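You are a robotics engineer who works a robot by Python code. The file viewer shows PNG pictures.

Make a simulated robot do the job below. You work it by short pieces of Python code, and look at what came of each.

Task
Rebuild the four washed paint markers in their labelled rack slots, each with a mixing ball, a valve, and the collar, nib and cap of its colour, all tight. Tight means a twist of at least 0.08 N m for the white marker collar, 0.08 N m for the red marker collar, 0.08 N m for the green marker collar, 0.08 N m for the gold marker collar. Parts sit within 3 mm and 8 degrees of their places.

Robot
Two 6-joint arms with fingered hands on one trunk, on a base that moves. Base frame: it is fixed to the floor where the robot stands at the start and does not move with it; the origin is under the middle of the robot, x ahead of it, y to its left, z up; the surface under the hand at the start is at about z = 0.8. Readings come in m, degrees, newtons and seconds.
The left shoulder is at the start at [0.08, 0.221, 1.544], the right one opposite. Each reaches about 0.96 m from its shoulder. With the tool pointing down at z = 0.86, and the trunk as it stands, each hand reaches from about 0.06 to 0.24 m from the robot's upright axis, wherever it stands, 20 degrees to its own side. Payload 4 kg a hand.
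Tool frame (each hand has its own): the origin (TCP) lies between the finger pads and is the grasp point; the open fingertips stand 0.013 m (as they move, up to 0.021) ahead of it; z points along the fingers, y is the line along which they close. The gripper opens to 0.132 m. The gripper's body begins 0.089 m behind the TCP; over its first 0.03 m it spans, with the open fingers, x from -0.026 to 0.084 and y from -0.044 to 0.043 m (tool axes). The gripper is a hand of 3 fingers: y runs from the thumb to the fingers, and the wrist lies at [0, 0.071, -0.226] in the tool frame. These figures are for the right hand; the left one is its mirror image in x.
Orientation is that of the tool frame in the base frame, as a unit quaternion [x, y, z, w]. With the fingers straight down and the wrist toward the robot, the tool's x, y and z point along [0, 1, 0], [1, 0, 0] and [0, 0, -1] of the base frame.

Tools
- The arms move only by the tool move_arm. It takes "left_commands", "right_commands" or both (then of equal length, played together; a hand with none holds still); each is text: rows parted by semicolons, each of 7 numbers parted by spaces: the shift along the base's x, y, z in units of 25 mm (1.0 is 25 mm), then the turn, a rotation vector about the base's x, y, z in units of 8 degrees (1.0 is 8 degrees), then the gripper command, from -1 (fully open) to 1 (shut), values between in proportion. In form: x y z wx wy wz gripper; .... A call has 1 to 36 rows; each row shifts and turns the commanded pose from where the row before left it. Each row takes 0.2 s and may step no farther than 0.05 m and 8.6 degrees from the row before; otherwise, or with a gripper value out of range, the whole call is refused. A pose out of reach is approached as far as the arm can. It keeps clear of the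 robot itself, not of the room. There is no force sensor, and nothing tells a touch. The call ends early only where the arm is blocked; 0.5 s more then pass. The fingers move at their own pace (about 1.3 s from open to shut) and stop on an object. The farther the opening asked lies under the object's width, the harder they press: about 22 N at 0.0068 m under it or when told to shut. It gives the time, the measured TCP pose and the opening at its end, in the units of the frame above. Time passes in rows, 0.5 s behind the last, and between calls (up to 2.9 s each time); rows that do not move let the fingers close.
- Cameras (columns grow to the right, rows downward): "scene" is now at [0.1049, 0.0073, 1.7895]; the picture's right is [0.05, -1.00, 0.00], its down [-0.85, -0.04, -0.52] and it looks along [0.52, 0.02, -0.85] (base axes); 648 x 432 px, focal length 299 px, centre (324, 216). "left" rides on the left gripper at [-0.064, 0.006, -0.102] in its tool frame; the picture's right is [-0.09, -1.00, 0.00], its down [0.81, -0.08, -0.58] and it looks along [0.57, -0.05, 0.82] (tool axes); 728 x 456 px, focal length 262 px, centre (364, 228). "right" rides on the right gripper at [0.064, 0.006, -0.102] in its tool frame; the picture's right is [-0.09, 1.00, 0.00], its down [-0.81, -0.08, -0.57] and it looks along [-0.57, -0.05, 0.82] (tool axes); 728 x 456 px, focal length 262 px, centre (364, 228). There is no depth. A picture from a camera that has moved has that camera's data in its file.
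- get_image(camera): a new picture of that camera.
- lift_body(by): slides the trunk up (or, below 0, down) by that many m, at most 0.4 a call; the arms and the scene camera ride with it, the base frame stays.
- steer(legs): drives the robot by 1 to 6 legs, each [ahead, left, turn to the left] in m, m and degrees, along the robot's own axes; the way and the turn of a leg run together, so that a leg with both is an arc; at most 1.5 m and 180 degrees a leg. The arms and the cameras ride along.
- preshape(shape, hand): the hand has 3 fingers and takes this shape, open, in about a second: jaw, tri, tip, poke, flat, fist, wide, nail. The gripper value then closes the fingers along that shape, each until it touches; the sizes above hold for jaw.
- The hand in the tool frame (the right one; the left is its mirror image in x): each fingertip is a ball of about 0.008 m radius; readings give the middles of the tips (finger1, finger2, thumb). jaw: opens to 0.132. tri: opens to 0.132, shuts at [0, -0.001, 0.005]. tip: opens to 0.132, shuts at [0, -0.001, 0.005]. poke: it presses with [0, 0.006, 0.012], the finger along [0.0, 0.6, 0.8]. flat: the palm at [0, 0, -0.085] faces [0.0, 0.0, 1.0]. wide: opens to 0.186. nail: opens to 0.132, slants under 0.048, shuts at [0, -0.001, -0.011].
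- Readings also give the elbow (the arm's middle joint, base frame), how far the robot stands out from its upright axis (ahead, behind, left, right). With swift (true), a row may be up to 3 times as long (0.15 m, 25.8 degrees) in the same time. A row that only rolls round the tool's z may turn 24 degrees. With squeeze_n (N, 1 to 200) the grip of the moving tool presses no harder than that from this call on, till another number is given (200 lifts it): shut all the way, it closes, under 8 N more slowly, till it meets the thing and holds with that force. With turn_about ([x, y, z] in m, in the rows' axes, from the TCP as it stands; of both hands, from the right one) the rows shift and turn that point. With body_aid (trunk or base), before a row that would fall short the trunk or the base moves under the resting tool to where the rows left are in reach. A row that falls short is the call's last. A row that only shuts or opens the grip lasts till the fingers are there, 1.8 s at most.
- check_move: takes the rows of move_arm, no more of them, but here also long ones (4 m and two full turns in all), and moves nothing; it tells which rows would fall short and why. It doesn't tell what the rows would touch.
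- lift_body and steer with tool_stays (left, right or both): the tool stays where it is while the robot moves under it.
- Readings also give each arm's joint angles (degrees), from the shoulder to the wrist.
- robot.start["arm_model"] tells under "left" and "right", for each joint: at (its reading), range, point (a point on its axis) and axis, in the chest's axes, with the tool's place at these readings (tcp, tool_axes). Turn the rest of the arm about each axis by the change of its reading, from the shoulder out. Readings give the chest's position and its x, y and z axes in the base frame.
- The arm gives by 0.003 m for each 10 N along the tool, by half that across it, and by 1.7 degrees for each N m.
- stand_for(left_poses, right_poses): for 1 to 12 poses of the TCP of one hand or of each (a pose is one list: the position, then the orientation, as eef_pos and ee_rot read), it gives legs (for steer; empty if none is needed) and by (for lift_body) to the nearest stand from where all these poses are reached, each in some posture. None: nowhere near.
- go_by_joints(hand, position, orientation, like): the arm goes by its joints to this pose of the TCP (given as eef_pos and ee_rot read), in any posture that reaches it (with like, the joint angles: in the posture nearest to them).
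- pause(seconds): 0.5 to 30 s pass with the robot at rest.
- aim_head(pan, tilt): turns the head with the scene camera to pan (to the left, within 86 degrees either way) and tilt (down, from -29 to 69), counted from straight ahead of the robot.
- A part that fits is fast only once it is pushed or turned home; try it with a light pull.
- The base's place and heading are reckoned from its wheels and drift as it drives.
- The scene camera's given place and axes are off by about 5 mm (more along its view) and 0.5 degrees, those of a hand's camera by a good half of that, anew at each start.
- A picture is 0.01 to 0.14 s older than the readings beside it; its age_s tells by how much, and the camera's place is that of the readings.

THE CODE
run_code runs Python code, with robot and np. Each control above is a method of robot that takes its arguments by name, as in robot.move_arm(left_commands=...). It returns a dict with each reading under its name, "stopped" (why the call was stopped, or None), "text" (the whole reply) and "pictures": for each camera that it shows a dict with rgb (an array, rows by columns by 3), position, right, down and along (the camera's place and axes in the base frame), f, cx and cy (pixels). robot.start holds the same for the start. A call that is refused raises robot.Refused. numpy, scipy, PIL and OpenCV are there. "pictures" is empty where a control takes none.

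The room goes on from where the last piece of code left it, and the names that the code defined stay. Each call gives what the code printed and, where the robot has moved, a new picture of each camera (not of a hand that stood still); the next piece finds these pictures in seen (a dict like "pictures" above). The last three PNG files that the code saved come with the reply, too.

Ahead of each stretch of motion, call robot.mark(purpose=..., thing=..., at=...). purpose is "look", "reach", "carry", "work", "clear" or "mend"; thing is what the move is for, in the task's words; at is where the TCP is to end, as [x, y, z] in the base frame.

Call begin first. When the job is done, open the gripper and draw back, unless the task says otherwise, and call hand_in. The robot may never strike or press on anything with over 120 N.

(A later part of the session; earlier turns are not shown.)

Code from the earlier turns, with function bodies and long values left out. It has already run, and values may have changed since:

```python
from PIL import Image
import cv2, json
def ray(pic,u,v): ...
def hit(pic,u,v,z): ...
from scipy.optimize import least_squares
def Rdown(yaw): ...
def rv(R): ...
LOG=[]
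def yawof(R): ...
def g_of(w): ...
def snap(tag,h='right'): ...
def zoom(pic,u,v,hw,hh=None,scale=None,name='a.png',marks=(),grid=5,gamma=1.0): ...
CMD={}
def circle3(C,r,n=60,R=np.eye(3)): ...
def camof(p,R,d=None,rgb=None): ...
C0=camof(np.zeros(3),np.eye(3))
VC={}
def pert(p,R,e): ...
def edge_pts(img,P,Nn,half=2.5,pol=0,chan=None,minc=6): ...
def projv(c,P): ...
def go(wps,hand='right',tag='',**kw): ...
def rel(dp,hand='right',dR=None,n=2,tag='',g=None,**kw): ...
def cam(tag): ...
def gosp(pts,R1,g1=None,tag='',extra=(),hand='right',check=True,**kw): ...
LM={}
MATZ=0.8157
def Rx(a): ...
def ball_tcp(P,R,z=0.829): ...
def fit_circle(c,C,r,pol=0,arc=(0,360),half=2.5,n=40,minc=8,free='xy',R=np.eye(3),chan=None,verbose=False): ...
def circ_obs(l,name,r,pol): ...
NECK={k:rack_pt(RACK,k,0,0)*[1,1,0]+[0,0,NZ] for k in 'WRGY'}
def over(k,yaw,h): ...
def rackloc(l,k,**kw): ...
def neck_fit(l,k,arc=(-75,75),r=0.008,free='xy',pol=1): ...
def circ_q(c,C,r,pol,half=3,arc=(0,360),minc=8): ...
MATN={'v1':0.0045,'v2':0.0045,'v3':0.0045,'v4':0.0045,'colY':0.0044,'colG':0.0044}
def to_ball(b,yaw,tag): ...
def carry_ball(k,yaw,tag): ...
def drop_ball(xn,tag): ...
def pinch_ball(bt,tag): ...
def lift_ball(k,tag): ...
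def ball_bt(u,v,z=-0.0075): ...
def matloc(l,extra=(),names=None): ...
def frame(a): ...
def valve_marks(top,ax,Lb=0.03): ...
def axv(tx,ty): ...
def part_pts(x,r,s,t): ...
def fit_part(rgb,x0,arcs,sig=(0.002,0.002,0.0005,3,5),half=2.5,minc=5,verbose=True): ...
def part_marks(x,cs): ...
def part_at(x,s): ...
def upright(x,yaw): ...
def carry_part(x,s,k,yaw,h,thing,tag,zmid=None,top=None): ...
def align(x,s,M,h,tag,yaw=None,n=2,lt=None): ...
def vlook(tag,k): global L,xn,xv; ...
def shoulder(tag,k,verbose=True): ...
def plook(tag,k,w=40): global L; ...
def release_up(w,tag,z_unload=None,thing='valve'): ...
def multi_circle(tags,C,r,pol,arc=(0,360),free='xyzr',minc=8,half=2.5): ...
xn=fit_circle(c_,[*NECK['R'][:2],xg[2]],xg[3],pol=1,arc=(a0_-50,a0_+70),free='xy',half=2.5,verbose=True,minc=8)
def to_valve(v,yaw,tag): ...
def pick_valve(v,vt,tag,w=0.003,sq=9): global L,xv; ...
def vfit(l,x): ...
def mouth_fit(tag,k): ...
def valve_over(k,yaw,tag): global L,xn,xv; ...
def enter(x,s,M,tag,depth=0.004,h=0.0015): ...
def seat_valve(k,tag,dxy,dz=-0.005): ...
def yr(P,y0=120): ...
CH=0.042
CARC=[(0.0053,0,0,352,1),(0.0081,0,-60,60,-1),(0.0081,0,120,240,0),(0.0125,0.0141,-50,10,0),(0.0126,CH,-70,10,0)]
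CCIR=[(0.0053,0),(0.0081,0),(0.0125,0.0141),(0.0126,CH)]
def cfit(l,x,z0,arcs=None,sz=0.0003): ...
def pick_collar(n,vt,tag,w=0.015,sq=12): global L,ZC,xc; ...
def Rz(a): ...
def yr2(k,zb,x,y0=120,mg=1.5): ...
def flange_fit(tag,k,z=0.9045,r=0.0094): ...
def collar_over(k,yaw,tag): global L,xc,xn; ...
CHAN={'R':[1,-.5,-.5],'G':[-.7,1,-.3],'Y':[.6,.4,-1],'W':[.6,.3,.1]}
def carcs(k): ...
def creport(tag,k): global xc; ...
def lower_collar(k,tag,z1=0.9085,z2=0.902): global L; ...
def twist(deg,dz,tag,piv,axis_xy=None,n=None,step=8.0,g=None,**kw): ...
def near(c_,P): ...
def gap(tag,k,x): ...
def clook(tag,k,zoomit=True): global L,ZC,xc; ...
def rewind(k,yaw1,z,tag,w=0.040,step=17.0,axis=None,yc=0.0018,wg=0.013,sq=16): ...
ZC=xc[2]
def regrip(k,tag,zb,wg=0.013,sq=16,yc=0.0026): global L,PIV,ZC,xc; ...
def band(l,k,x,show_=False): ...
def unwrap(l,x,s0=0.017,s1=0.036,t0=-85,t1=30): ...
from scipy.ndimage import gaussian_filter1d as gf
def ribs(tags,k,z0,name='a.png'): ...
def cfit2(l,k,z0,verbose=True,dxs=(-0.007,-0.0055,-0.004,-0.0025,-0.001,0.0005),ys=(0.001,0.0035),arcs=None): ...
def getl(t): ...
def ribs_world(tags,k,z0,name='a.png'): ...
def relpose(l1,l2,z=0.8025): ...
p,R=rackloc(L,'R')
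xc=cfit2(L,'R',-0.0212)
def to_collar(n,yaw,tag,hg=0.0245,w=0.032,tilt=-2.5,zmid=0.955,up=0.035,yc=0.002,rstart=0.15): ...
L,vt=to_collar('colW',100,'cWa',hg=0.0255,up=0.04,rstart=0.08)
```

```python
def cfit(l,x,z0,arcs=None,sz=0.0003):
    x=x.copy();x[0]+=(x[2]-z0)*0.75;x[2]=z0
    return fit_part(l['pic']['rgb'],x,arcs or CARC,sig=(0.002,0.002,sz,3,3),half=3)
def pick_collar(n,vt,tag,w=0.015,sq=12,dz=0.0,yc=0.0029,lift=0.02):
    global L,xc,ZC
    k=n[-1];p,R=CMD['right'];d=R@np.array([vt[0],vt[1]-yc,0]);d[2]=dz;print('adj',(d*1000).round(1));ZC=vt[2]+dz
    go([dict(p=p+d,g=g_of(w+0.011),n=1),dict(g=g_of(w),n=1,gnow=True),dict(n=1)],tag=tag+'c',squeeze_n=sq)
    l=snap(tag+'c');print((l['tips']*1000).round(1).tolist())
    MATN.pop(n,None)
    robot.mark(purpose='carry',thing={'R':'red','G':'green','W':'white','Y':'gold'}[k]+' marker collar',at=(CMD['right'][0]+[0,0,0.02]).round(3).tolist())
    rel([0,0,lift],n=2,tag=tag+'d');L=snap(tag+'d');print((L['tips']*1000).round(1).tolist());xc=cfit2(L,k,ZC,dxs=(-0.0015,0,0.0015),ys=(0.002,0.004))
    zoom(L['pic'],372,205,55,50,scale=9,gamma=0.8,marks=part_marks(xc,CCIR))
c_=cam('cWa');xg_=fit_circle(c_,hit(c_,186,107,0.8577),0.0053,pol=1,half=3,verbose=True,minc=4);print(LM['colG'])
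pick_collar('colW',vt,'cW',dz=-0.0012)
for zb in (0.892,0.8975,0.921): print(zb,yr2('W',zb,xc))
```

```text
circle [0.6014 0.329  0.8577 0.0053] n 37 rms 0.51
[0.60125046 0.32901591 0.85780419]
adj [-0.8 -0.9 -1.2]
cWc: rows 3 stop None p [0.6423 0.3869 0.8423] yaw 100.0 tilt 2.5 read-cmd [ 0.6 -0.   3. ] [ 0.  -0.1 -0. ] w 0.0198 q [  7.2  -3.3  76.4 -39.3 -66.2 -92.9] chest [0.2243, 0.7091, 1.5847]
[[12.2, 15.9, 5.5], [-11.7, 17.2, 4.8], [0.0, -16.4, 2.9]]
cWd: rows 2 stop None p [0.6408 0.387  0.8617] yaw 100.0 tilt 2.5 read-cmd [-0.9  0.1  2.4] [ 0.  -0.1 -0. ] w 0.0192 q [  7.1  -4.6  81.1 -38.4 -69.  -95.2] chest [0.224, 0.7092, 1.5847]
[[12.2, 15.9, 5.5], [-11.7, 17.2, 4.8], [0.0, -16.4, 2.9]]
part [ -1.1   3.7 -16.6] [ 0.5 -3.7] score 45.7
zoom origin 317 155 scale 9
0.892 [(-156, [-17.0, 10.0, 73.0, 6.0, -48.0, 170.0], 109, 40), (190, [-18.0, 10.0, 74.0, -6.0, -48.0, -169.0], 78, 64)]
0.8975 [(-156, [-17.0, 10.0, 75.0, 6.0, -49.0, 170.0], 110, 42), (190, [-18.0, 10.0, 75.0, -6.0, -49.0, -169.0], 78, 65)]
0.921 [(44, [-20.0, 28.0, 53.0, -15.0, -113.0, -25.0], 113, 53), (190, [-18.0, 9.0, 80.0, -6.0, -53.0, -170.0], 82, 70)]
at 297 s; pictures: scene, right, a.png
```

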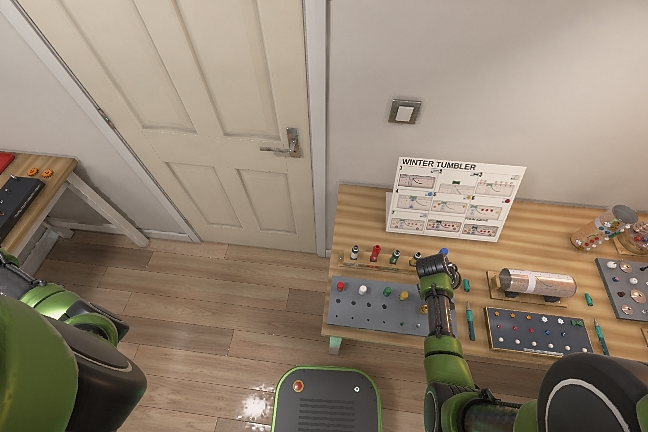

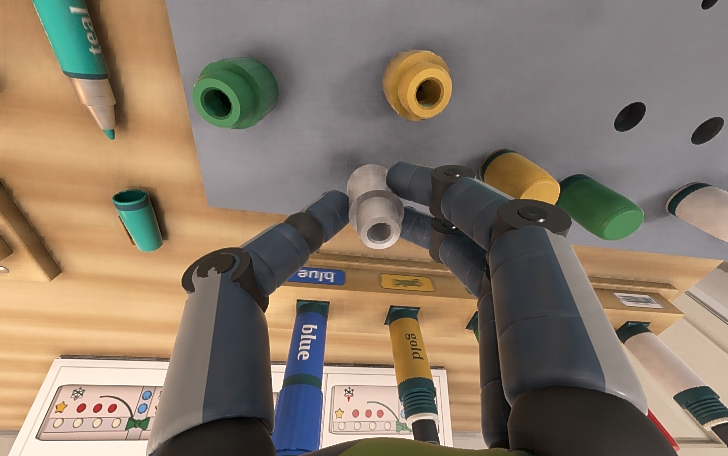

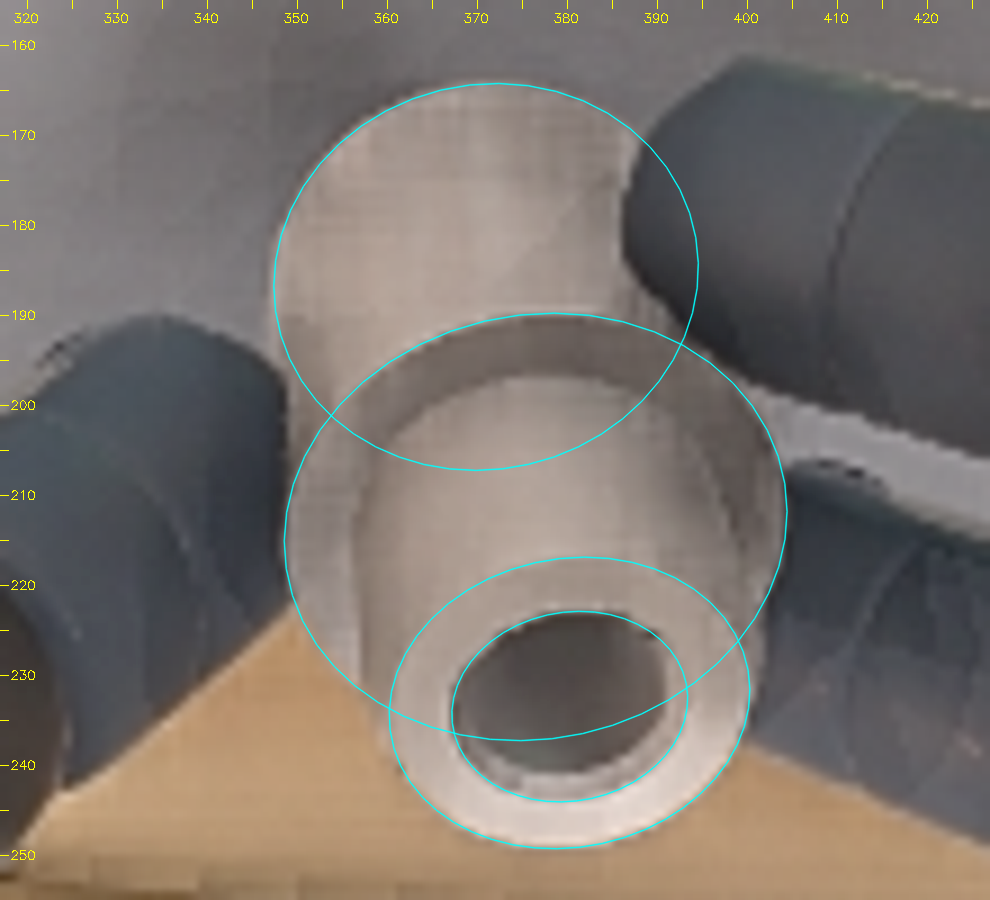

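```python
def carry_part(x,s,k,yaw,h,thing,tag,zmid=None,top=None,via=None,rstart=0.1):
    Rt=upright(x,yaw);M=NECK[k].copy()
    if top is not None: M[2]=top
    T=M+[0,0,h]-Rt@part_at(x,s);p,R=CMD['right']
    robot.mark(purpose='carry',thing=thing,at=(T-[0,0,h]).round(3).tolist())
    zm=zmid or T[2]+0.014
    a=p.copy();a[2]=max(p[2]+0.02,zm-0.03);mid=(p+T)/2;mid[2]=zm
    if via is not None: mid[:2]=via
    gosp([a,mid,T+[0,0,0.012],T],Rt,tag=tag,step=0.022,rstart=rstart,rend=0.9,rad=0.03,wv=6.0)
    l=snap(tag);print(l['tips'].round(4).tolist());rackloc(l,k);return l
NAME={'R':'red','G':'green','W':'white','Y':'gold'}
def creport(tag,k):
    global xc
    xc=cfit2(L,k,ZC,dxs=(xc[0]-0.001,xc[0],xc[0]+0.001),ys=(xc[1]-0.001,xc[1]+0.0005));c_=cam(tag)
    zoom(c_,372,195,50,58,scale=8,gamma=0.8,marks=part_marks(xc,CCIR)+[projv(c_,circle3(xn[:3],xn[3]))])
    p,R=VC[tag];b=p+R@part_at(xc,CH);print('bottom z',b[2].round(4),'bottom-flange',((b-xn[:3])*1000).round(1),(R@axv(*xc[3:])).round(3),'true-cmd',((p-CMD['right'][0])*1000).round(1))
def collar_over(k,yaw,tag,via=None):
    global L,xc,xn
    L=carry_part(xc,CH,k,yaw,0.0165,NAME[k]+' marker collar',tag,via=via)
    xn=flange_fit(tag,k);creport(tag,k)
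collar_over('W',187,'cWe',via=(0.69,0.565))
```

```text
cWe: rows 19 stop None p [0.7731 0.6341 0.9493] yaw -173.3 tilt 4.0 read-cmd [1.6 0.3 3.1] [-0.   0.2 -0.3] w 0.0193 q [ -18.3    9.1   80.6   -7.9  -54.2 -165.7] chest [0.2234, 0.7099, 1.5839]
[[0.0122, 0.0159, 0.0055], [-0.0117, 0.0172, 0.0048], [0.0, -0.0164, 0.0029]]
cWe loc n 17 of 24 rms px 0.62 corr mm [-0.8  0.2 -0. ] [ 0.01  0.04 -0.05]
circle [0.7687 0.6341 0.9045 0.0094] n 40 rms 0.11
part [ -1.2   3.6 -16.5] [ 0.5 -3.7] score 51.2
zoom origin 322 137 scale 8
bottom z 0.9238 bottom-flange [ 1.4  1.3 19.3] [-0.004 -0.001 -1.   ] true-cmd [1.2 0.8 2.8]
at 301 s; pictures: scene, right, a.png
```

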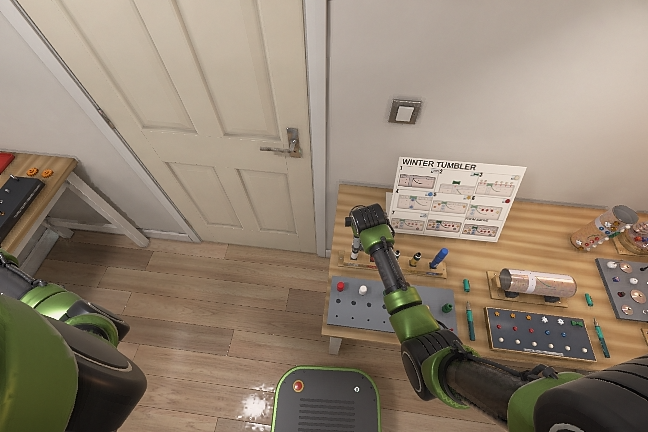

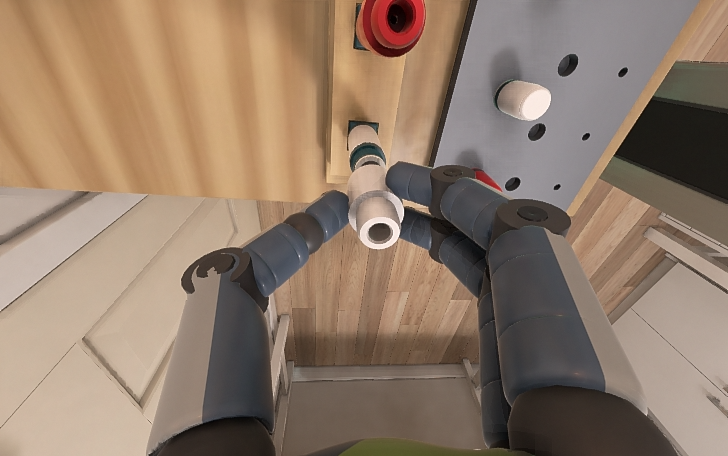

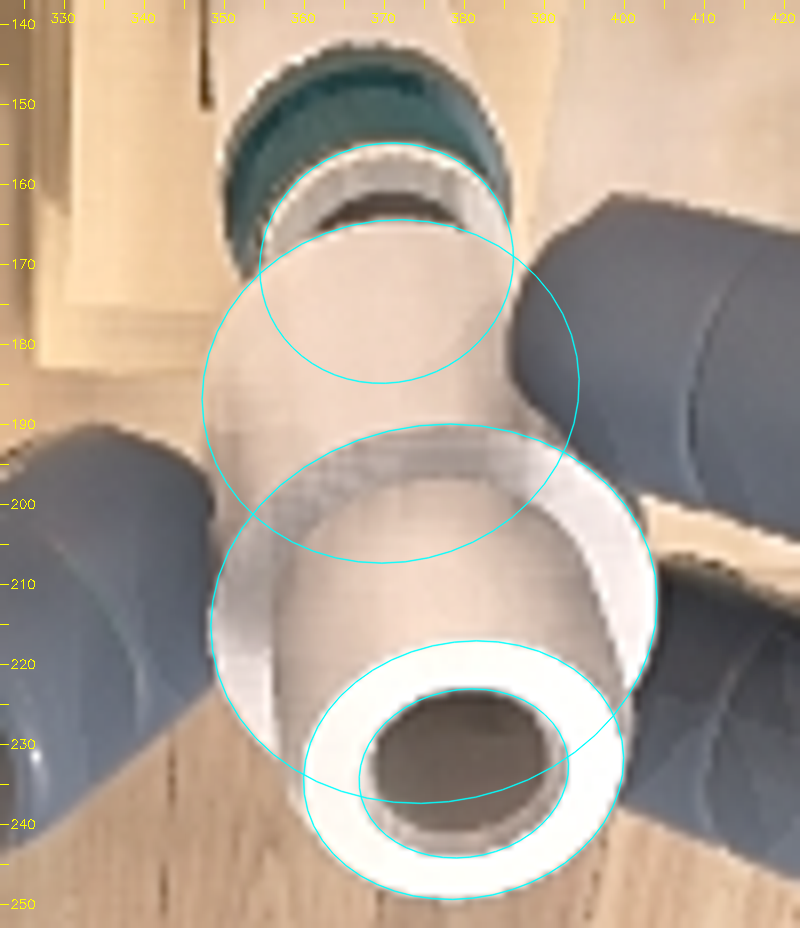

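```python
def anchor(d): CMD['right']=(CMD['right'][0]+np.array(d),CMD['right'][1])
anchor([0.0005,0.0003,0.0021])
def set_collar(k,tag):
    global L
    pv,Rv=VC[L['tag']];pc,Rc=CMD['right'];off=pv-pc
    Rt=upright(xc,yawof(Rv));dR=Rt@Rv.T;T=np.array([xn[0],xn[1],0.9085])-Rt@part_at(xc,CH)
    T=T-np.array([0.8*off[0],0.8*off[1],0.0006]);print('shift',((T-pc)*1000).round(1),np.degrees(rv(dR)).round(1))
    robot.mark(purpose='carry',thing=NAME[k]+' marker collar',at=(T-[0,0,0.011]).round(3).tolist())
    go([dict(p=T,R=dR@Rc,n=3),dict(p=T-[0,0,0.0065],n=2)],tag=tag)
    L=snap(tag);p,R=rackloc(L,k);e=p-CMD['right'][0];creport(tag,k)
    if e[2]>0.002: print('LOAD');return
    rel([0,0,-0.0062],n=2,tag=tag+'2');L=snap(tag+'2');rackloc(L,k);creport(tag+'2',k);print('band',band(L,k,xc))
set_collar('W','cWf')
```

```text
shift [ -1.3  -1.2 -15.1] [ 0.  -0.2  0. ]
cWf: rows 5 stop None p [0.7706 0.632  0.9274] yaw -173.3 tilt 3.5 read-cmd [-0.1 -0.9  0.8] [-0.2 -0.  -0.3] w 0.0193 q [ -18.2    8.9   77.    -8.5  -50.2 -165.1] chest [0.2235, 0.7099, 1.5839]
cWf loc n 12 of 24 rms px 0.29 corr mm [-0.1  0.2 -0.6] [ 0.02  0.01 -0.01]
part [ -1.2   3.6 -16.5] [ 0.3 -3.8] score 52.9
zoom origin 322 137 scale 8
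bottom z 0.9011 bottom-flange [-0.1 -0.4 -3.4] [ 0.006  0.001 -1.   ] true-cmd [ 0.3 -0.  -0.2]
cWf2: rows 2 stop None p [0.7721 0.6334 0.9229] yaw -173.2 tilt 3.4 read-cmd [1.4 0.5 2.5] [-0.3 -0.1 -0.2] w 0.0193 q [ -18.3    9.2   75.8   -8.7  -49.2 -164.8] chest [0.222, 0.7103, 1.5843]
cWf2 loc n 14 of 24 rms px 0.71 corr mm [ 0.1 -0.6 -0. ] [-0.03 -0.   -0.01]
part [ -1.4   3.2 -16.9] [ 0.5 -3.5] score 52.4
zoom origin 322 137 scale 8
bottom z 0.8978 bottom-flange [ 1.2  0.5 -6.7] [ 0.002 -0.004 -1.   ] true-cmd [1.4 0.8 2.2]
band (np.float64(5.82), np.float64(0.78))
at 303 s; pictures: scene, right, a.png
```

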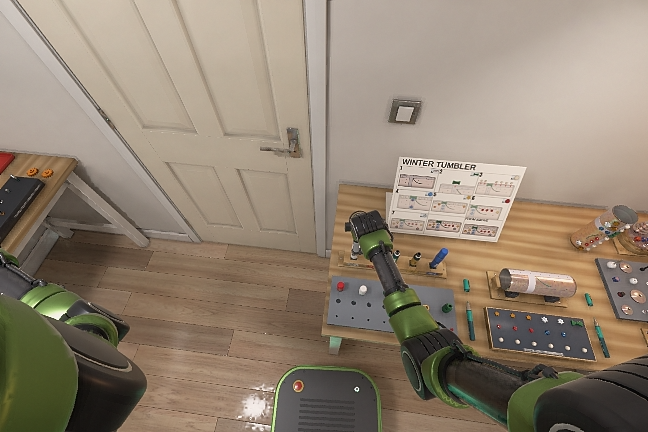

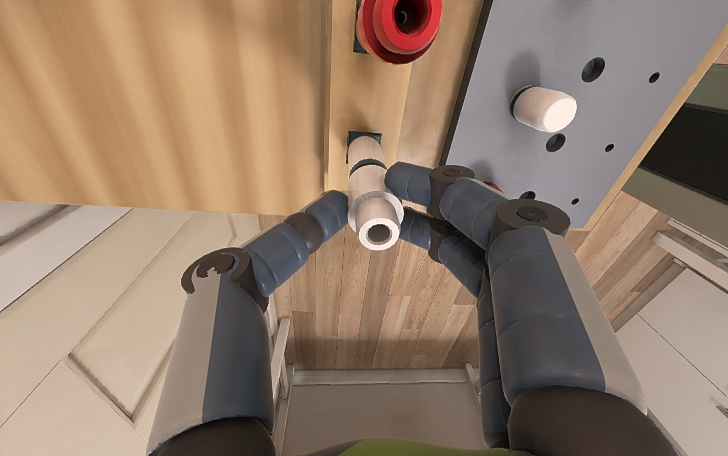

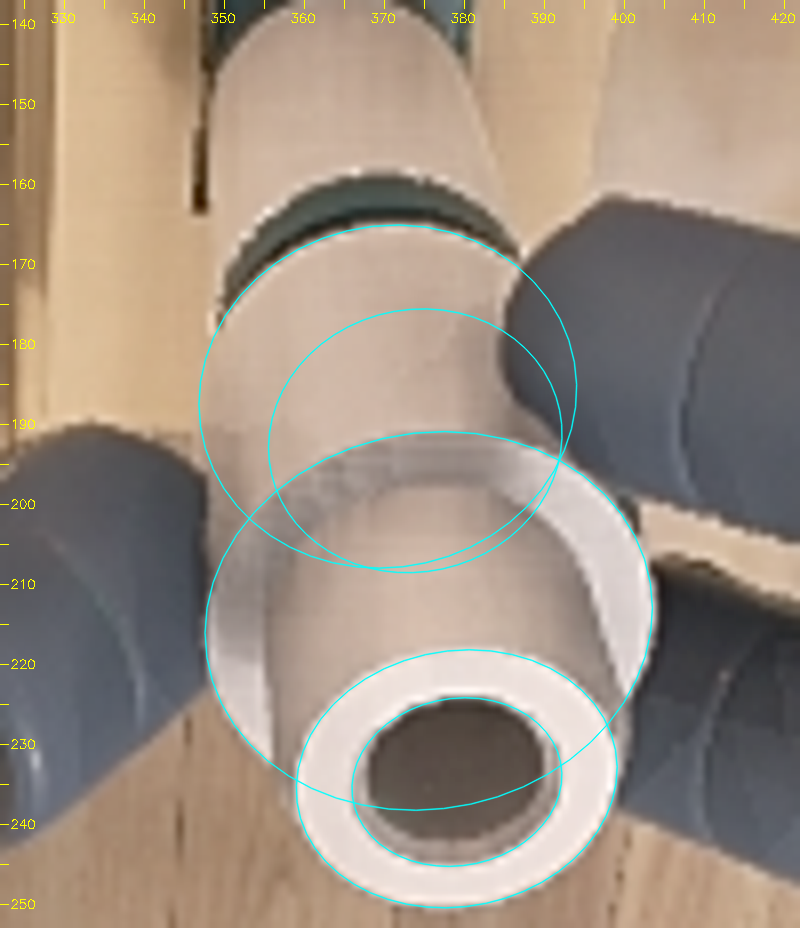

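```python
def clook(tag,k,zoomit=True):
    global L,xc,ZC
    L=snap(tag);rackloc(L,k);xc=cfit2(L,k,ZC,dxs=(xc[0]-0.003,xc[0]-0.0015,xc[0],xc[0]+0.001),ys=(xc[1],));c_=cam(tag);p,R=VC[tag];b=p+R@part_at(xc,CH)
    if zoomit: zoom(c_,372,195,50,58,scale=8,gamma=0.8,marks=part_marks(xc,CCIR[-1:]))
    try: bd=band(L,k,xc)[0]
    except Exception: bd=None
    print('bottom',b.round(4),'off',((b-NECK[k])[:2]*1000).round(1),'band',bd,(R@axv(*xc[3:])).round(3),'true-cmd',((p-CMD['right'][0])*1000).round(1))
    print('lag',np.degrees(rv(R@CMD['right'][1].T)).round(2),(L['tips']*1000).round(1).tolist())
ZC=xc[2];PIV=part_at(xc,0.0045-ZC);AX=NECK['W'][:2]-[0.0006,0.0004]
robot.mark(purpose='work',thing='white marker collar',at=[0.769,0.634,0.918])
twist(-100,-0.0002,'cWg',PIV,AX,step=8.4);clook('cWg','W',False)
twist(-241,-0.0008,'cWh',PIV,AX,step=8.4);clook('cWh','W')
def onx(u,v,x):
    o,d=ray(C0,u,v);return o+d*(x-o[0])/d[0]
zoom(getl('cRz')['pic'],245,280,110,110,scale=4,name='b.png',gamma=0.7,grid=10)
zoom(getl('cRz')['pic'],510,240,115,110,scale=4,name='c.png',gamma=0.7,grid=10)
```

```text
cWg: rows 13 stop None p [0.7666 0.6318 0.9213] yaw 87.0 tilt 3.6 read-cmd [-0.2 -0.1  1.1] [ 0.1 -0.1 -0. ] w 0.0193 q [-23.2  22.2  57.6 -32.7 -96.1 -62.3] chest [0.2232, 0.7105, 1.5829]
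cWg loc n 22 of 24 rms px 0.58 corr mm [ 0.7  0.4 -0.1] [ 0.03 -0.03  0.03]
part [ -1.5   3.2 -17. ] [ 1.  -3.3] score 50.3
bottom [0.7692 0.6344 0.8966] off [ 0.4 -0. ] band 5.75 [-0.005  0.004 -1.   ] true-cmd [1.2 0.2 1.1]
lag [-0.   -0.23  0.05] [[12.1, 15.0, 3.9], [-12.2, 16.3, 5.3], [0.6, -16.8, 3.1]]
cWh: rows 30 stop None p [0.7722 0.6339 0.9215] yaw -154.1 tilt 3.5 read-cmd [1.5 0.1 2.1] [ 0.2  0.  -0.1] w 0.0188 q [-15.7   9.3  75.5   8.8 -49.  166.4] chest [0.2232, 0.7101, 1.5829]
cWh loc n 14 of 24 rms px 0.65 corr mm [-1.1 -0.3 -0. ] [-0.01  0.03  0.01]
part [ -1.4   3.  -16.9] [ 0.5 -3.8] score 52.5
zoom origin 322 137 scale 8
bottom [0.7686 0.6345 0.8965] off [-0.2  0.1] band 4.84 [ 0.004  0.005 -1.   ] true-cmd [0.1 0.3 2. ]
lag [ 0.22  0.07 -0.06] [[11.8, 14.9, 4.0], [-11.8, 16.1, 4.8], [0.6, -16.8, 3.1]]
zoom origin 135 170 scale 4
zoom origin 395 130 scale 4
at 313 s; pictures: scene, right, a.png, b.png, c.png
```

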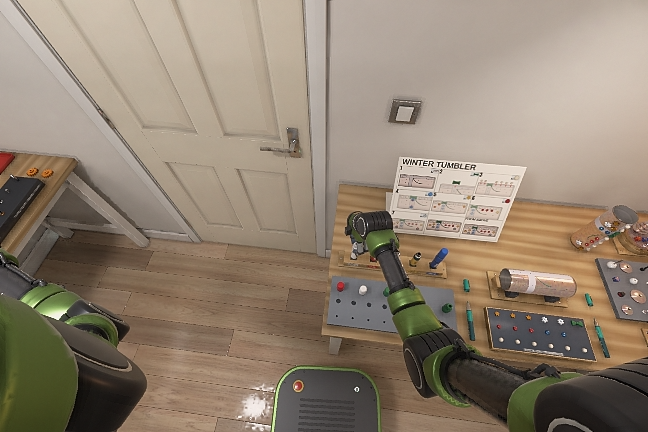

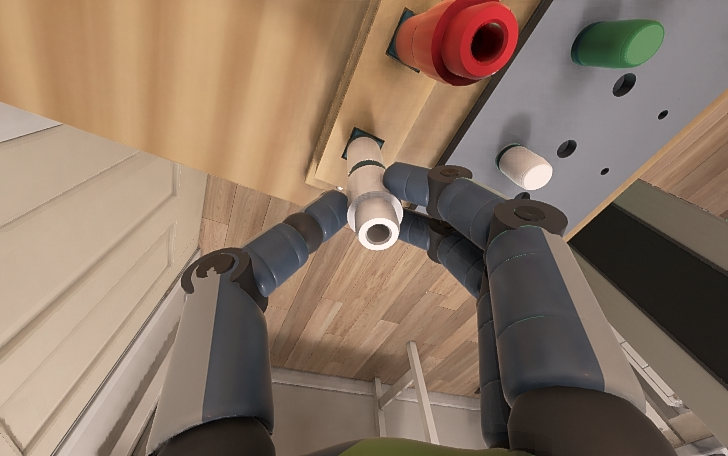

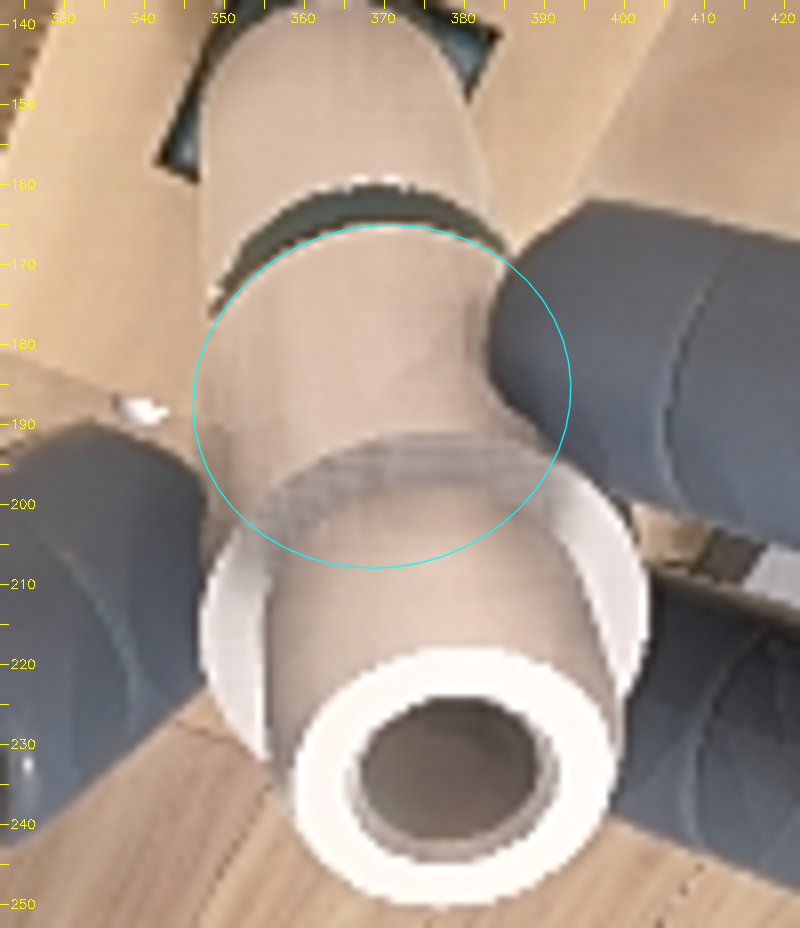

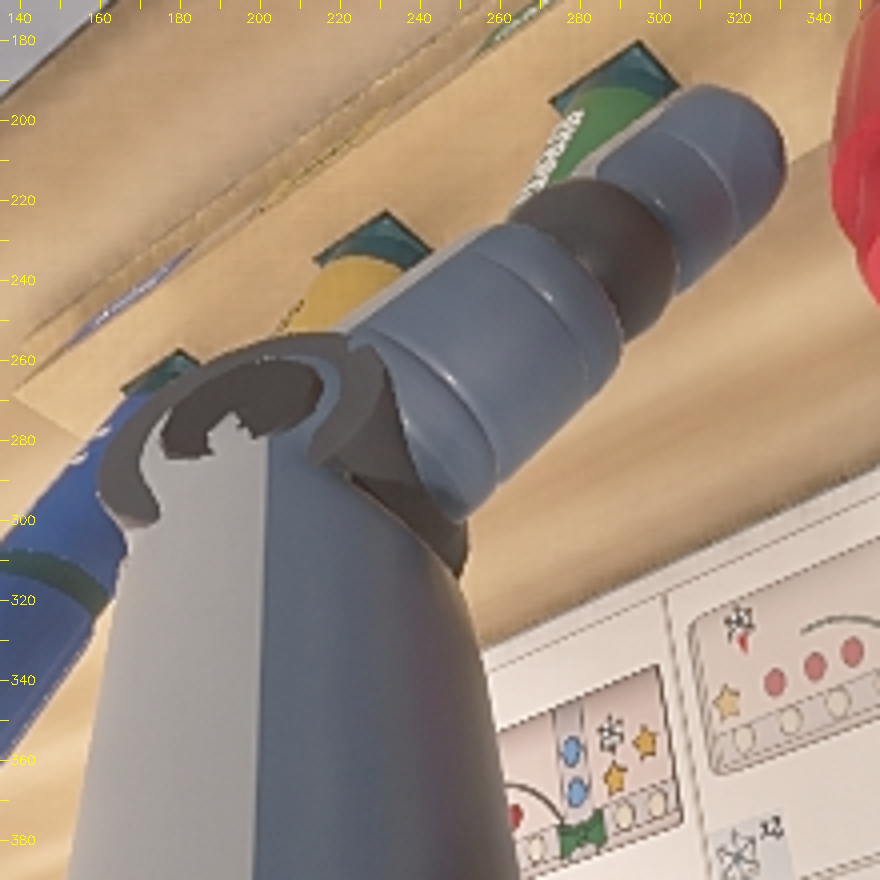

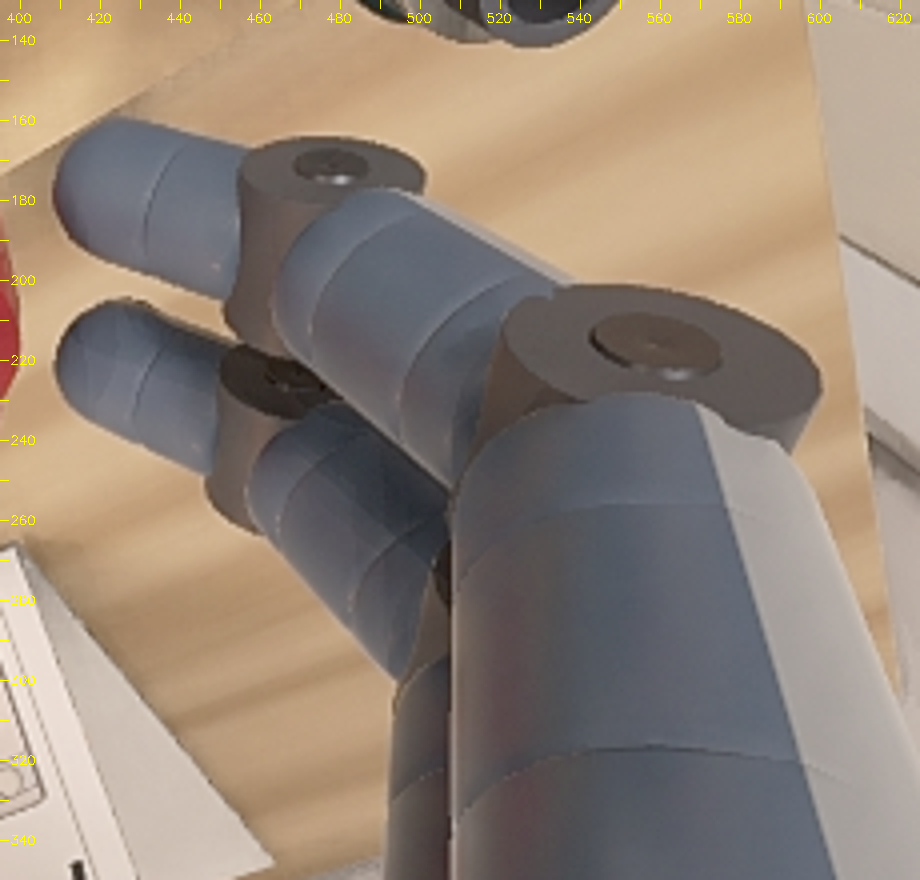

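```python
for nm,u,v,x in (('th knuckle',195,273,0.0105),('th kn outer',160,293,0.0105),('th kn low',215,253,0.0105),('th dip',283,237,0),('f dip',478,172,0.021),('f dip outer',501,175,0.021),('f kn',559,216,0.0225),('f kn outer',600,226,0.0225),('f kn low',550,201,0.0225)):
    print(nm,(onx(u,v,x)*1000).round(1))
print('closed 19:')
for nm,u,v,x in (('th knuckle',213,268,0.0105),('th kn outer',182,288,0.0105),('f dip',449,173,0.021),('f kn',531,214,0.0225)):
    print(nm,(onx(u,v,x)*1000).round(1))
```

```text
th knuckle [ 10.5 -52.8 -44.9]
th kn outer [ 10.5 -59.1 -52.1]
th kn low [ 10.5 -50.9 -35.9]
th dip [ -0.  -36.3 -15.3]
f dip [ 21.   39.8 -14. ]
f dip outer [ 21.   46.2 -17.9]
f kn [ 22.5  48.  -46.5]
f kn outer [ 22.5  54.2 -51.7]
f kn low [ 22.5  49.9 -39.2]
closed 19:
th knuckle [ 10.5 -48.  -43.2]
th kn outer [ 10.5 -53.5 -50.7]
f dip [ 21.   30.  -12.8]
f kn [ 22.5  42.2 -44.7]
at 313 s; pictures: none, as the robot has not moved
```

```python
def regrip(k,tag,zb,wg=0.013,sq=16,yc=0.0026,xo=0.0):
    global L,xc,ZC,PIV
    L=snap(tag+'o');p,R=rackloc(L,k);ZC=p[2]-0.042-zb;xc=cfit2(L,k,ZC,dxs=(xo-0.002,xo,xo+0.002),ys=(0.0005,0.003));ZC=xc[2]
    b=p+R@part_at(xc,CH);print('free',b.round(4),'band',band(L,k,xc)[0])
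    m=part_at(xc,0.0045-ZC);pc,Rc=CMD['right'];d=Rc@np.array([m[0]-xo,m[1]-yc,0]);d[2]=0;print('adj',(d*1000).round(1))
    if np.linalg.norm(d)>0.004: raise RuntimeError('off')
    go([dict(p=pc+d,g=g_of(wg),n=1,gnow=True),dict(n=1)],tag=tag,squeeze_n=sq);xc[0]=xo;xc[1]=yc;clook(tag,k,False);ZC=xc[2];PIV=part_at(xc,0.0045-ZC)
rewind('W',188,0.9195,'cWi',axis=AX,w=0.038)
regrip('W','cWj',0.8962,xo=0.0008)
twist(-170,-0.0014,'cWk',PIV,AX,step=8.4)
twist(-172,-0.0008,'cWl',PIV,AX,step=8.4);clook('cWl','W')
```

```text
cWi: rows 25 stop None p [0.7719 0.6344 0.921 ] yaw -172.3 tilt 0.1 read-cmd [1.9 0.1 1.5] [-0.1 -0.1 -0.3] w 0.0332 q [ -18.9    7.1   77.6  -10.2  -45.4 -164.2] chest [0.2231, 0.7101, 1.5829]
cWjo loc n 13 of 24 rms px 0.81 corr mm [-0.6 -0.6 -0.1] [-0.03  0.03 -0.04]
part [ -1.    1.9 -17.4] [0.3 0.1] score 53.9
free [0.7692 0.6352 0.8961] band 4.73
adj [0.4 1.7 0. ]
cWj: rows 2 stop None p [0.7718 0.6357 0.9216] yaw -172.4 tilt 0.3 read-cmd [ 1.4 -0.3  2.1] [-0.1 -0.2 -0.4] w 0.0179 q [ -19.2    7.2   77.6  -10.5  -45.5 -163.8] chest [0.2232, 0.7103, 1.5839]
cWj loc n 13 of 24 rms px 0.63 corr mm [-0.5  0.   0.1] [-0.    0.02 -0.04]
part [ -0.    2.3 -17.2] [ 0.6 -0.1] score 52.3
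bottom [0.769  0.6356 0.8962] off [0.2 1.2] band 4.69 [ 0.006 -0.013 -1.   ] true-cmd [0.7 0.4 1.6]
lag [-0.09 -0.17 -0.39] [[12.5, 18.2, 5.5], [-11.9, 17.7, 4.5], [0.0, -19.4, 3.9]]
cWk: rows 22 stop None p [0.7681 0.6343 0.9189] yaw 17.6 tilt 0.4 read-cmd [2.  1.2 0.8] [-0.3 -0.2 -0.4] w 0.0202 q [ -17.5   35.8   33.6   -0.3 -109.1    0. ] chest [0.2229, 0.7106, 1.5843]
cWl: rows 22 stop None p [0.7698 0.6363 0.9191] yaw -154.3 tilt 0.2 read-cmd [-0.4  1.1  1.8] [ 0.1  0.2 -0.3] w 0.0198 q [-15.9   7.2  77.1   9.1 -45.1 166.1] chest [0.2224, 0.7103, 1.5843]
cWl loc n 12 of 24 rms px 0.63 corr mm [ 0.1 -1.4  0.4] [-0.05 -0.   -0.03]
part [  0.4   3.  -17.8] [-0.1 -1. ] score 47.9
zoom origin 322 137 scale 8
bottom [0.7688 0.6339 0.8946] off [ 0.  -0.5] band 3.3 [ 0.012  0.011 -1.   ] true-cmd [ 0.6 -0.1  1.5]
lag [ 0.07  0.18 -0.31] [[11.9, 17.2, 3.8], [-11.7, 15.9, 3.6], [0.1, -16.1, 3.1]]
at 331 s; pictures: scene, right, a.png
```

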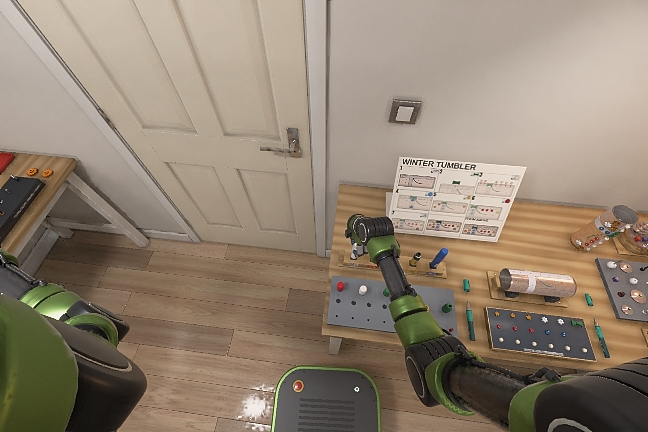

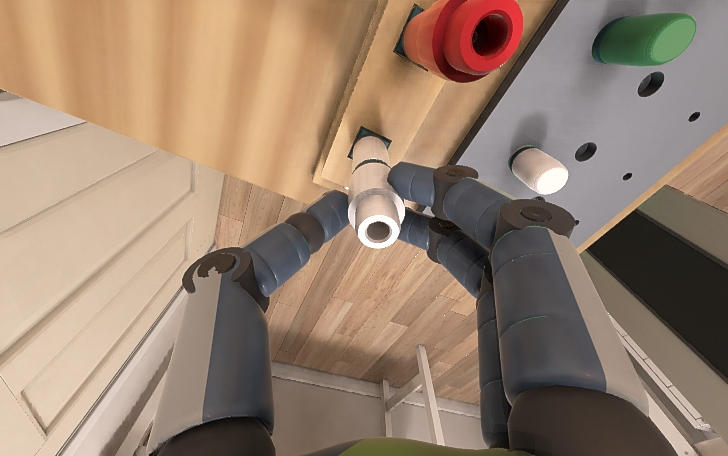

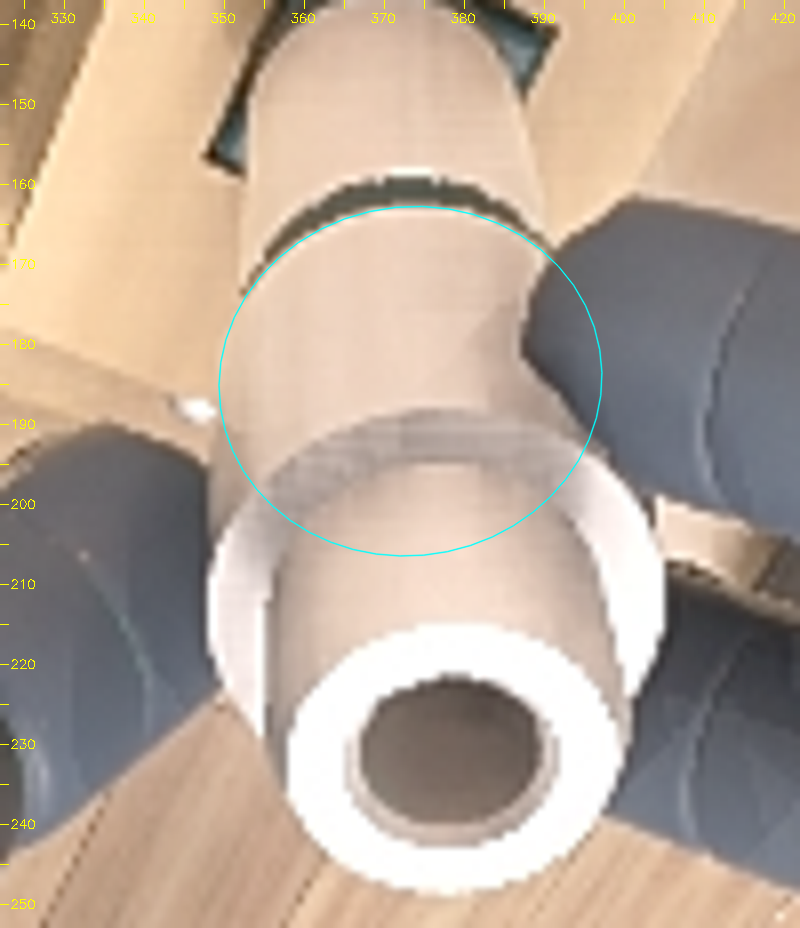

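```python
rewind('W',188,0.9170,'cWm',axis=AX,w=0.038)
regrip('W','cWn',0.8945,xo=0.001)
twist(-230,-0.0017,'cWo',PIV,AX,step=8.4);clook('cWo','W')
```

```text
cWm: rows 25 stop None p [0.7713 0.6332 0.9194] yaw -172.5 tilt 0.3 read-cmd [ 1.3 -1.1  2.4] [-0.3  0.2 -0.5] w 0.0291 q [ -18.9    7.3   77.2  -10.2  -45.7 -164.2] chest [0.2226, 0.7104, 1.5843]
cWno loc n 12 of 24 rms px 0.57 corr mm [-0.4  0.   0. ] [-0.    0.02 -0.03]
part [ -1.6   1.4 -17.1] [ 0.2 -0.4] score 52.9
free [0.7693 0.6352 0.8944] band 3.27
adj [1.  2.7 0. ]
cWn: rows 2 stop None p [0.7708 0.6366 0.9184] yaw -172.5 tilt 0.3 read-cmd [-0.2 -0.4  1.4] [-0.3  0.2 -0.5] w 0.017 q [ -19.3    7.5   76.9  -10.6  -45.7 -163.6] chest [0.2225, 0.7102, 1.5843]
cWn loc n 11 of 24 rms px 0.58 corr mm [-0.2 -0.1 -0. ] [-0.01  0.01  0.  ]
part [ -0.2   2.7 -17.6] [ 1.  -0.8] score 52.7
bottom [0.7688 0.6361 0.8942] off [0.  1.7] band 3.48 [ 0.011 -0.018 -1.   ] true-cmd [0.  0.  1.6]
lag [-0.15  0.25 -0.46] [[11.9, 17.8, 5.0], [-12.4, 15.9, 5.1], [0.1, -15.6, 4.2]]
cWo: rows 29 stop None p [0.7672 0.6357 0.9166] yaw -42.0 tilt 0.2 read-cmd [0.9 0.2 1.3] [-0.2 -0.1  0. ] w 0.0165 q [ -11.    27.2   48.    31.3 -100.1   51.7] chest [0.2227, 0.7104, 1.5843]
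cWo loc n 11 of 24 rms px 1.18 corr mm [-0.  -1.6  0. ] [-0.02 -0.   -0.01]
part [ -0.1   2.2 -17.9] [ 1.  -0.2] score 50.1
zoom origin 322 137 scale 8
bottom [0.769  0.6331 0.893 ] off [ 0.2 -1.3] band 2.52 [ 0.01  0.01 -1.  ] true-cmd [ 0.6 -1.3  1.8]
lag [-0.28 -0.06 -0.04] [[11.9, 17.8, 5.0], [-12.4, 15.9, 5.1], [0.1, -15.6, 4.2]]
at 345 s; pictures: scene, right, a.png
```

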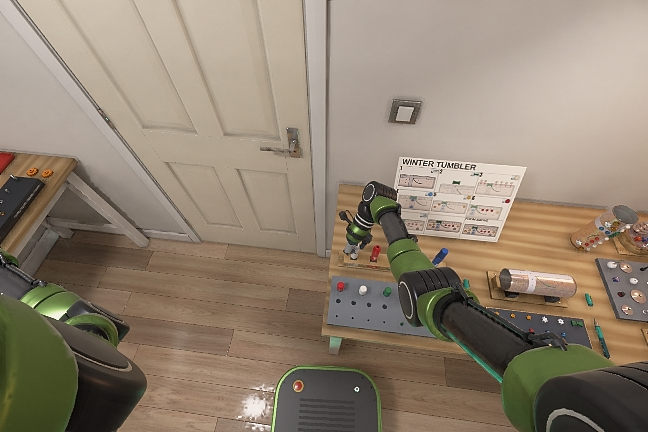

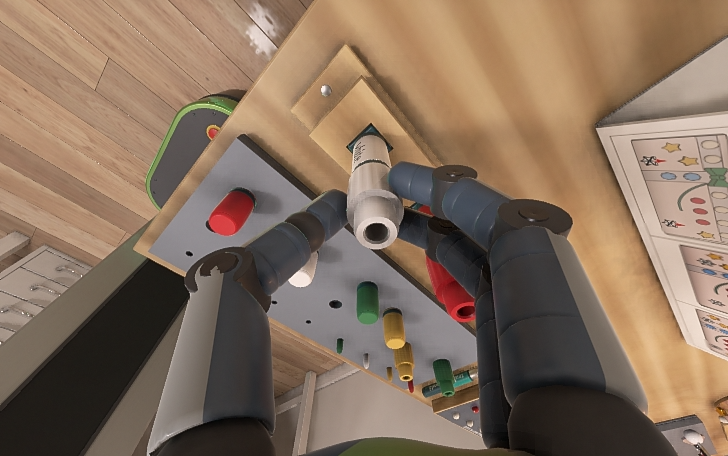

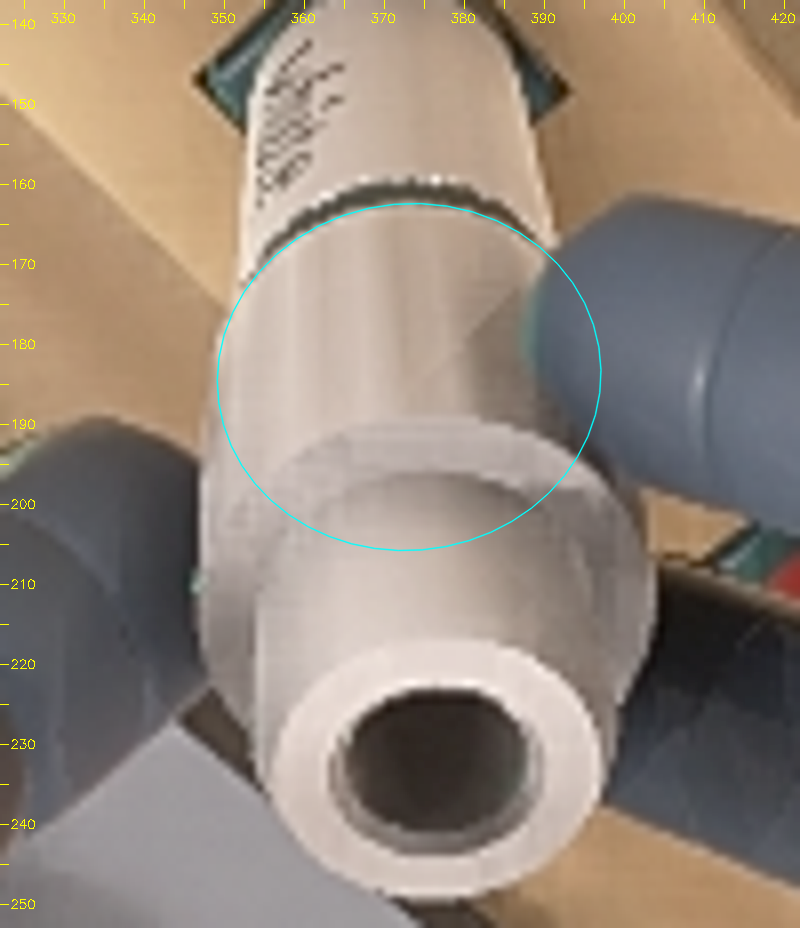

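```python
twist(-112,-0.0005,'cWp',PIV,AX,step=8.4);clook('cWp','W')
```

```text
cWp: rows 15 stop None p [0.7715 0.6355 0.9161] yaw -153.9 tilt 0.5 read-cmd [1.2 0.3 1.3] [0.3 0.3 0.1] w 0.0165 q [-15.7   7.3  76.6   9.8 -44.8 165.3] chest [0.2224, 0.7104, 1.5843]
cWp loc n 12 of 24 rms px 0.68 corr mm [-0.7 -0.3  0.6] [-0.02  0.03  0.03]
part [  0.3   2.4 -18. ] [ 0.1 -0.5] score 51.3
zoom origin 322 137 scale 8
bottom [0.7688 0.6342 0.8921] off [-0.  -0.2] band 1.99 [ 0.006  0.008 -1.   ] true-cmd [0.2 0.1 1.4]
lag [0.31 0.21 0.09] [[11.9, 17.8, 5.0], [-12.4, 15.9, 5.1], [0.1, -15.6, 4.2]]
at 349 s; pictures: scene, right, a.png
```

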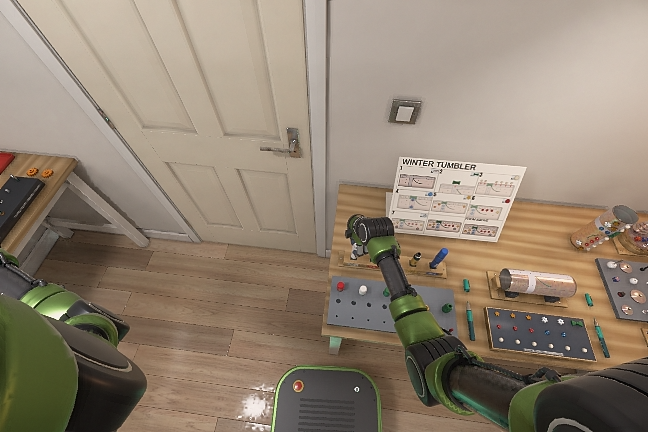

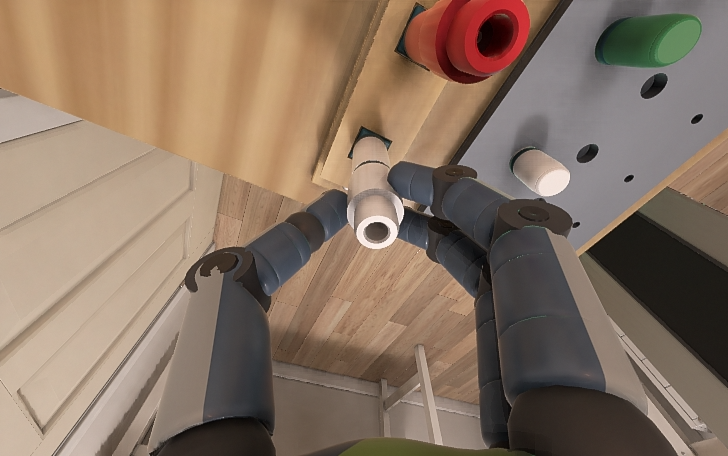

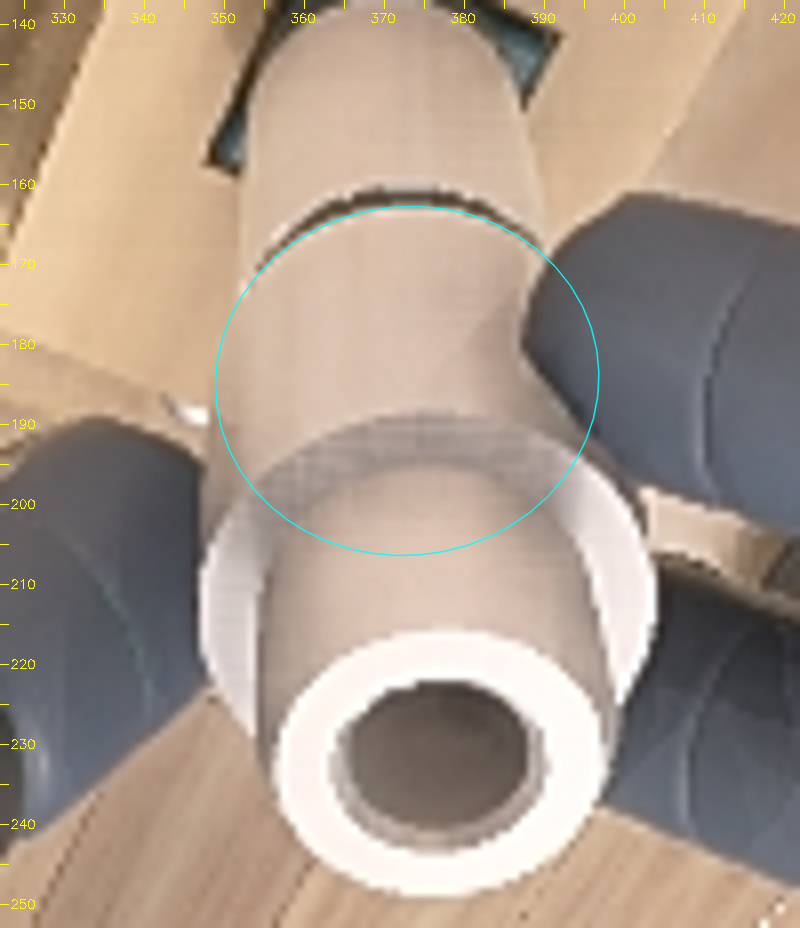

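```python
rewind('W',186,0.9152,'cWq',axis=AX+[0,0.0008],w=0.038)
regrip('W','cWr',0.8921,xo=0.002,wg=0.012,sq=20)
twist(-86,-0.0012,'cWs',PIV,AX,step=8.0);clook('cWs','W')
```

```text
cWq: rows 24 stop None p [0.7694 0.6345 0.9164] yaw -174.0 tilt 0.1 read-cmd [-0.6 -0.5  1.2] [-0.1  0.1  0. ] w 0.0302 q [ -19.2    7.2   76.8  -12.1  -45.3 -161.2] chest [0.2225, 0.7104, 1.5843]
cWro loc n 10 of 24 rms px 0.32 corr mm [-0.1 -0.6 -0.1] [-0.02  0.   -0.  ]
part [ -1.2   0.4 -18.1] [ 0.2 -0.2] score 51.8
free [0.7696 0.6354 0.8919] band 2.12
adj [1.9 3.3 0. ]
cWr: rows 2 stop None p [0.7714 0.6371 0.9171] yaw -174.2 tilt 0.3 read-cmd [-0.5 -1.2  1.9] [-0.1  0.2 -0.2] w 0.0196 q [ -19.5    7.7   76.2  -12.4  -45.4 -160.7] chest [0.2225, 0.7102, 1.5843]
cWr loc n 11 of 24 rms px 0.53 corr mm [ 0.2 -0.3 -0.1] [-0.02 -0.01 -0.05]
part [ -0.9   2.6 -18.2] [ 1.4 -0.4] score 50.7
bottom [0.7696 0.6366 0.8934] off [0.8 2.2] band 2.39 [ 0.007 -0.025 -1.   ] true-cmd [ 0.  -1.3  2. ]
lag [-0.08  0.17 -0.18] [[12.8, 16.5, 4.6], [-11.5, 16.8, 4.7], [-0.4, -15.5, 2.6]]
cWs: rows 12 stop None p [0.7692 0.6311 0.9144] yaw 100.0 tilt 0.1 read-cmd [ 0.9 -0.5  0.4] [ 0.1  0.  -0. ] w 0.0185 q [-24.9  21.5  56.9 -38.2 -90.2 -71.1] chest [0.2228, 0.7108, 1.5843]
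cWs loc n 22 of 24 rms px 0.64 corr mm [-0.3 -0.3 -0.3] [-0.01  0.01 -0.  ]
part [ -3.    1.9 -18.3] [1.2 0.9] score 44.4
zoom origin 322 137 scale 8
bottom [0.7708 0.6335 0.8911] off [ 2.  -0.9] band 2.35 [-0.023  0.015 -1.   ] true-cmd [ 0.8 -1.1  0.7]
lag [ 0.12 -0.02 -0.  ] [[11.9, 13.8, 3.8], [-11.5, 17.8, 5.1], [-0.4, -15.5, 2.6]]
at 359 s; pictures: scene, right, a.png
```

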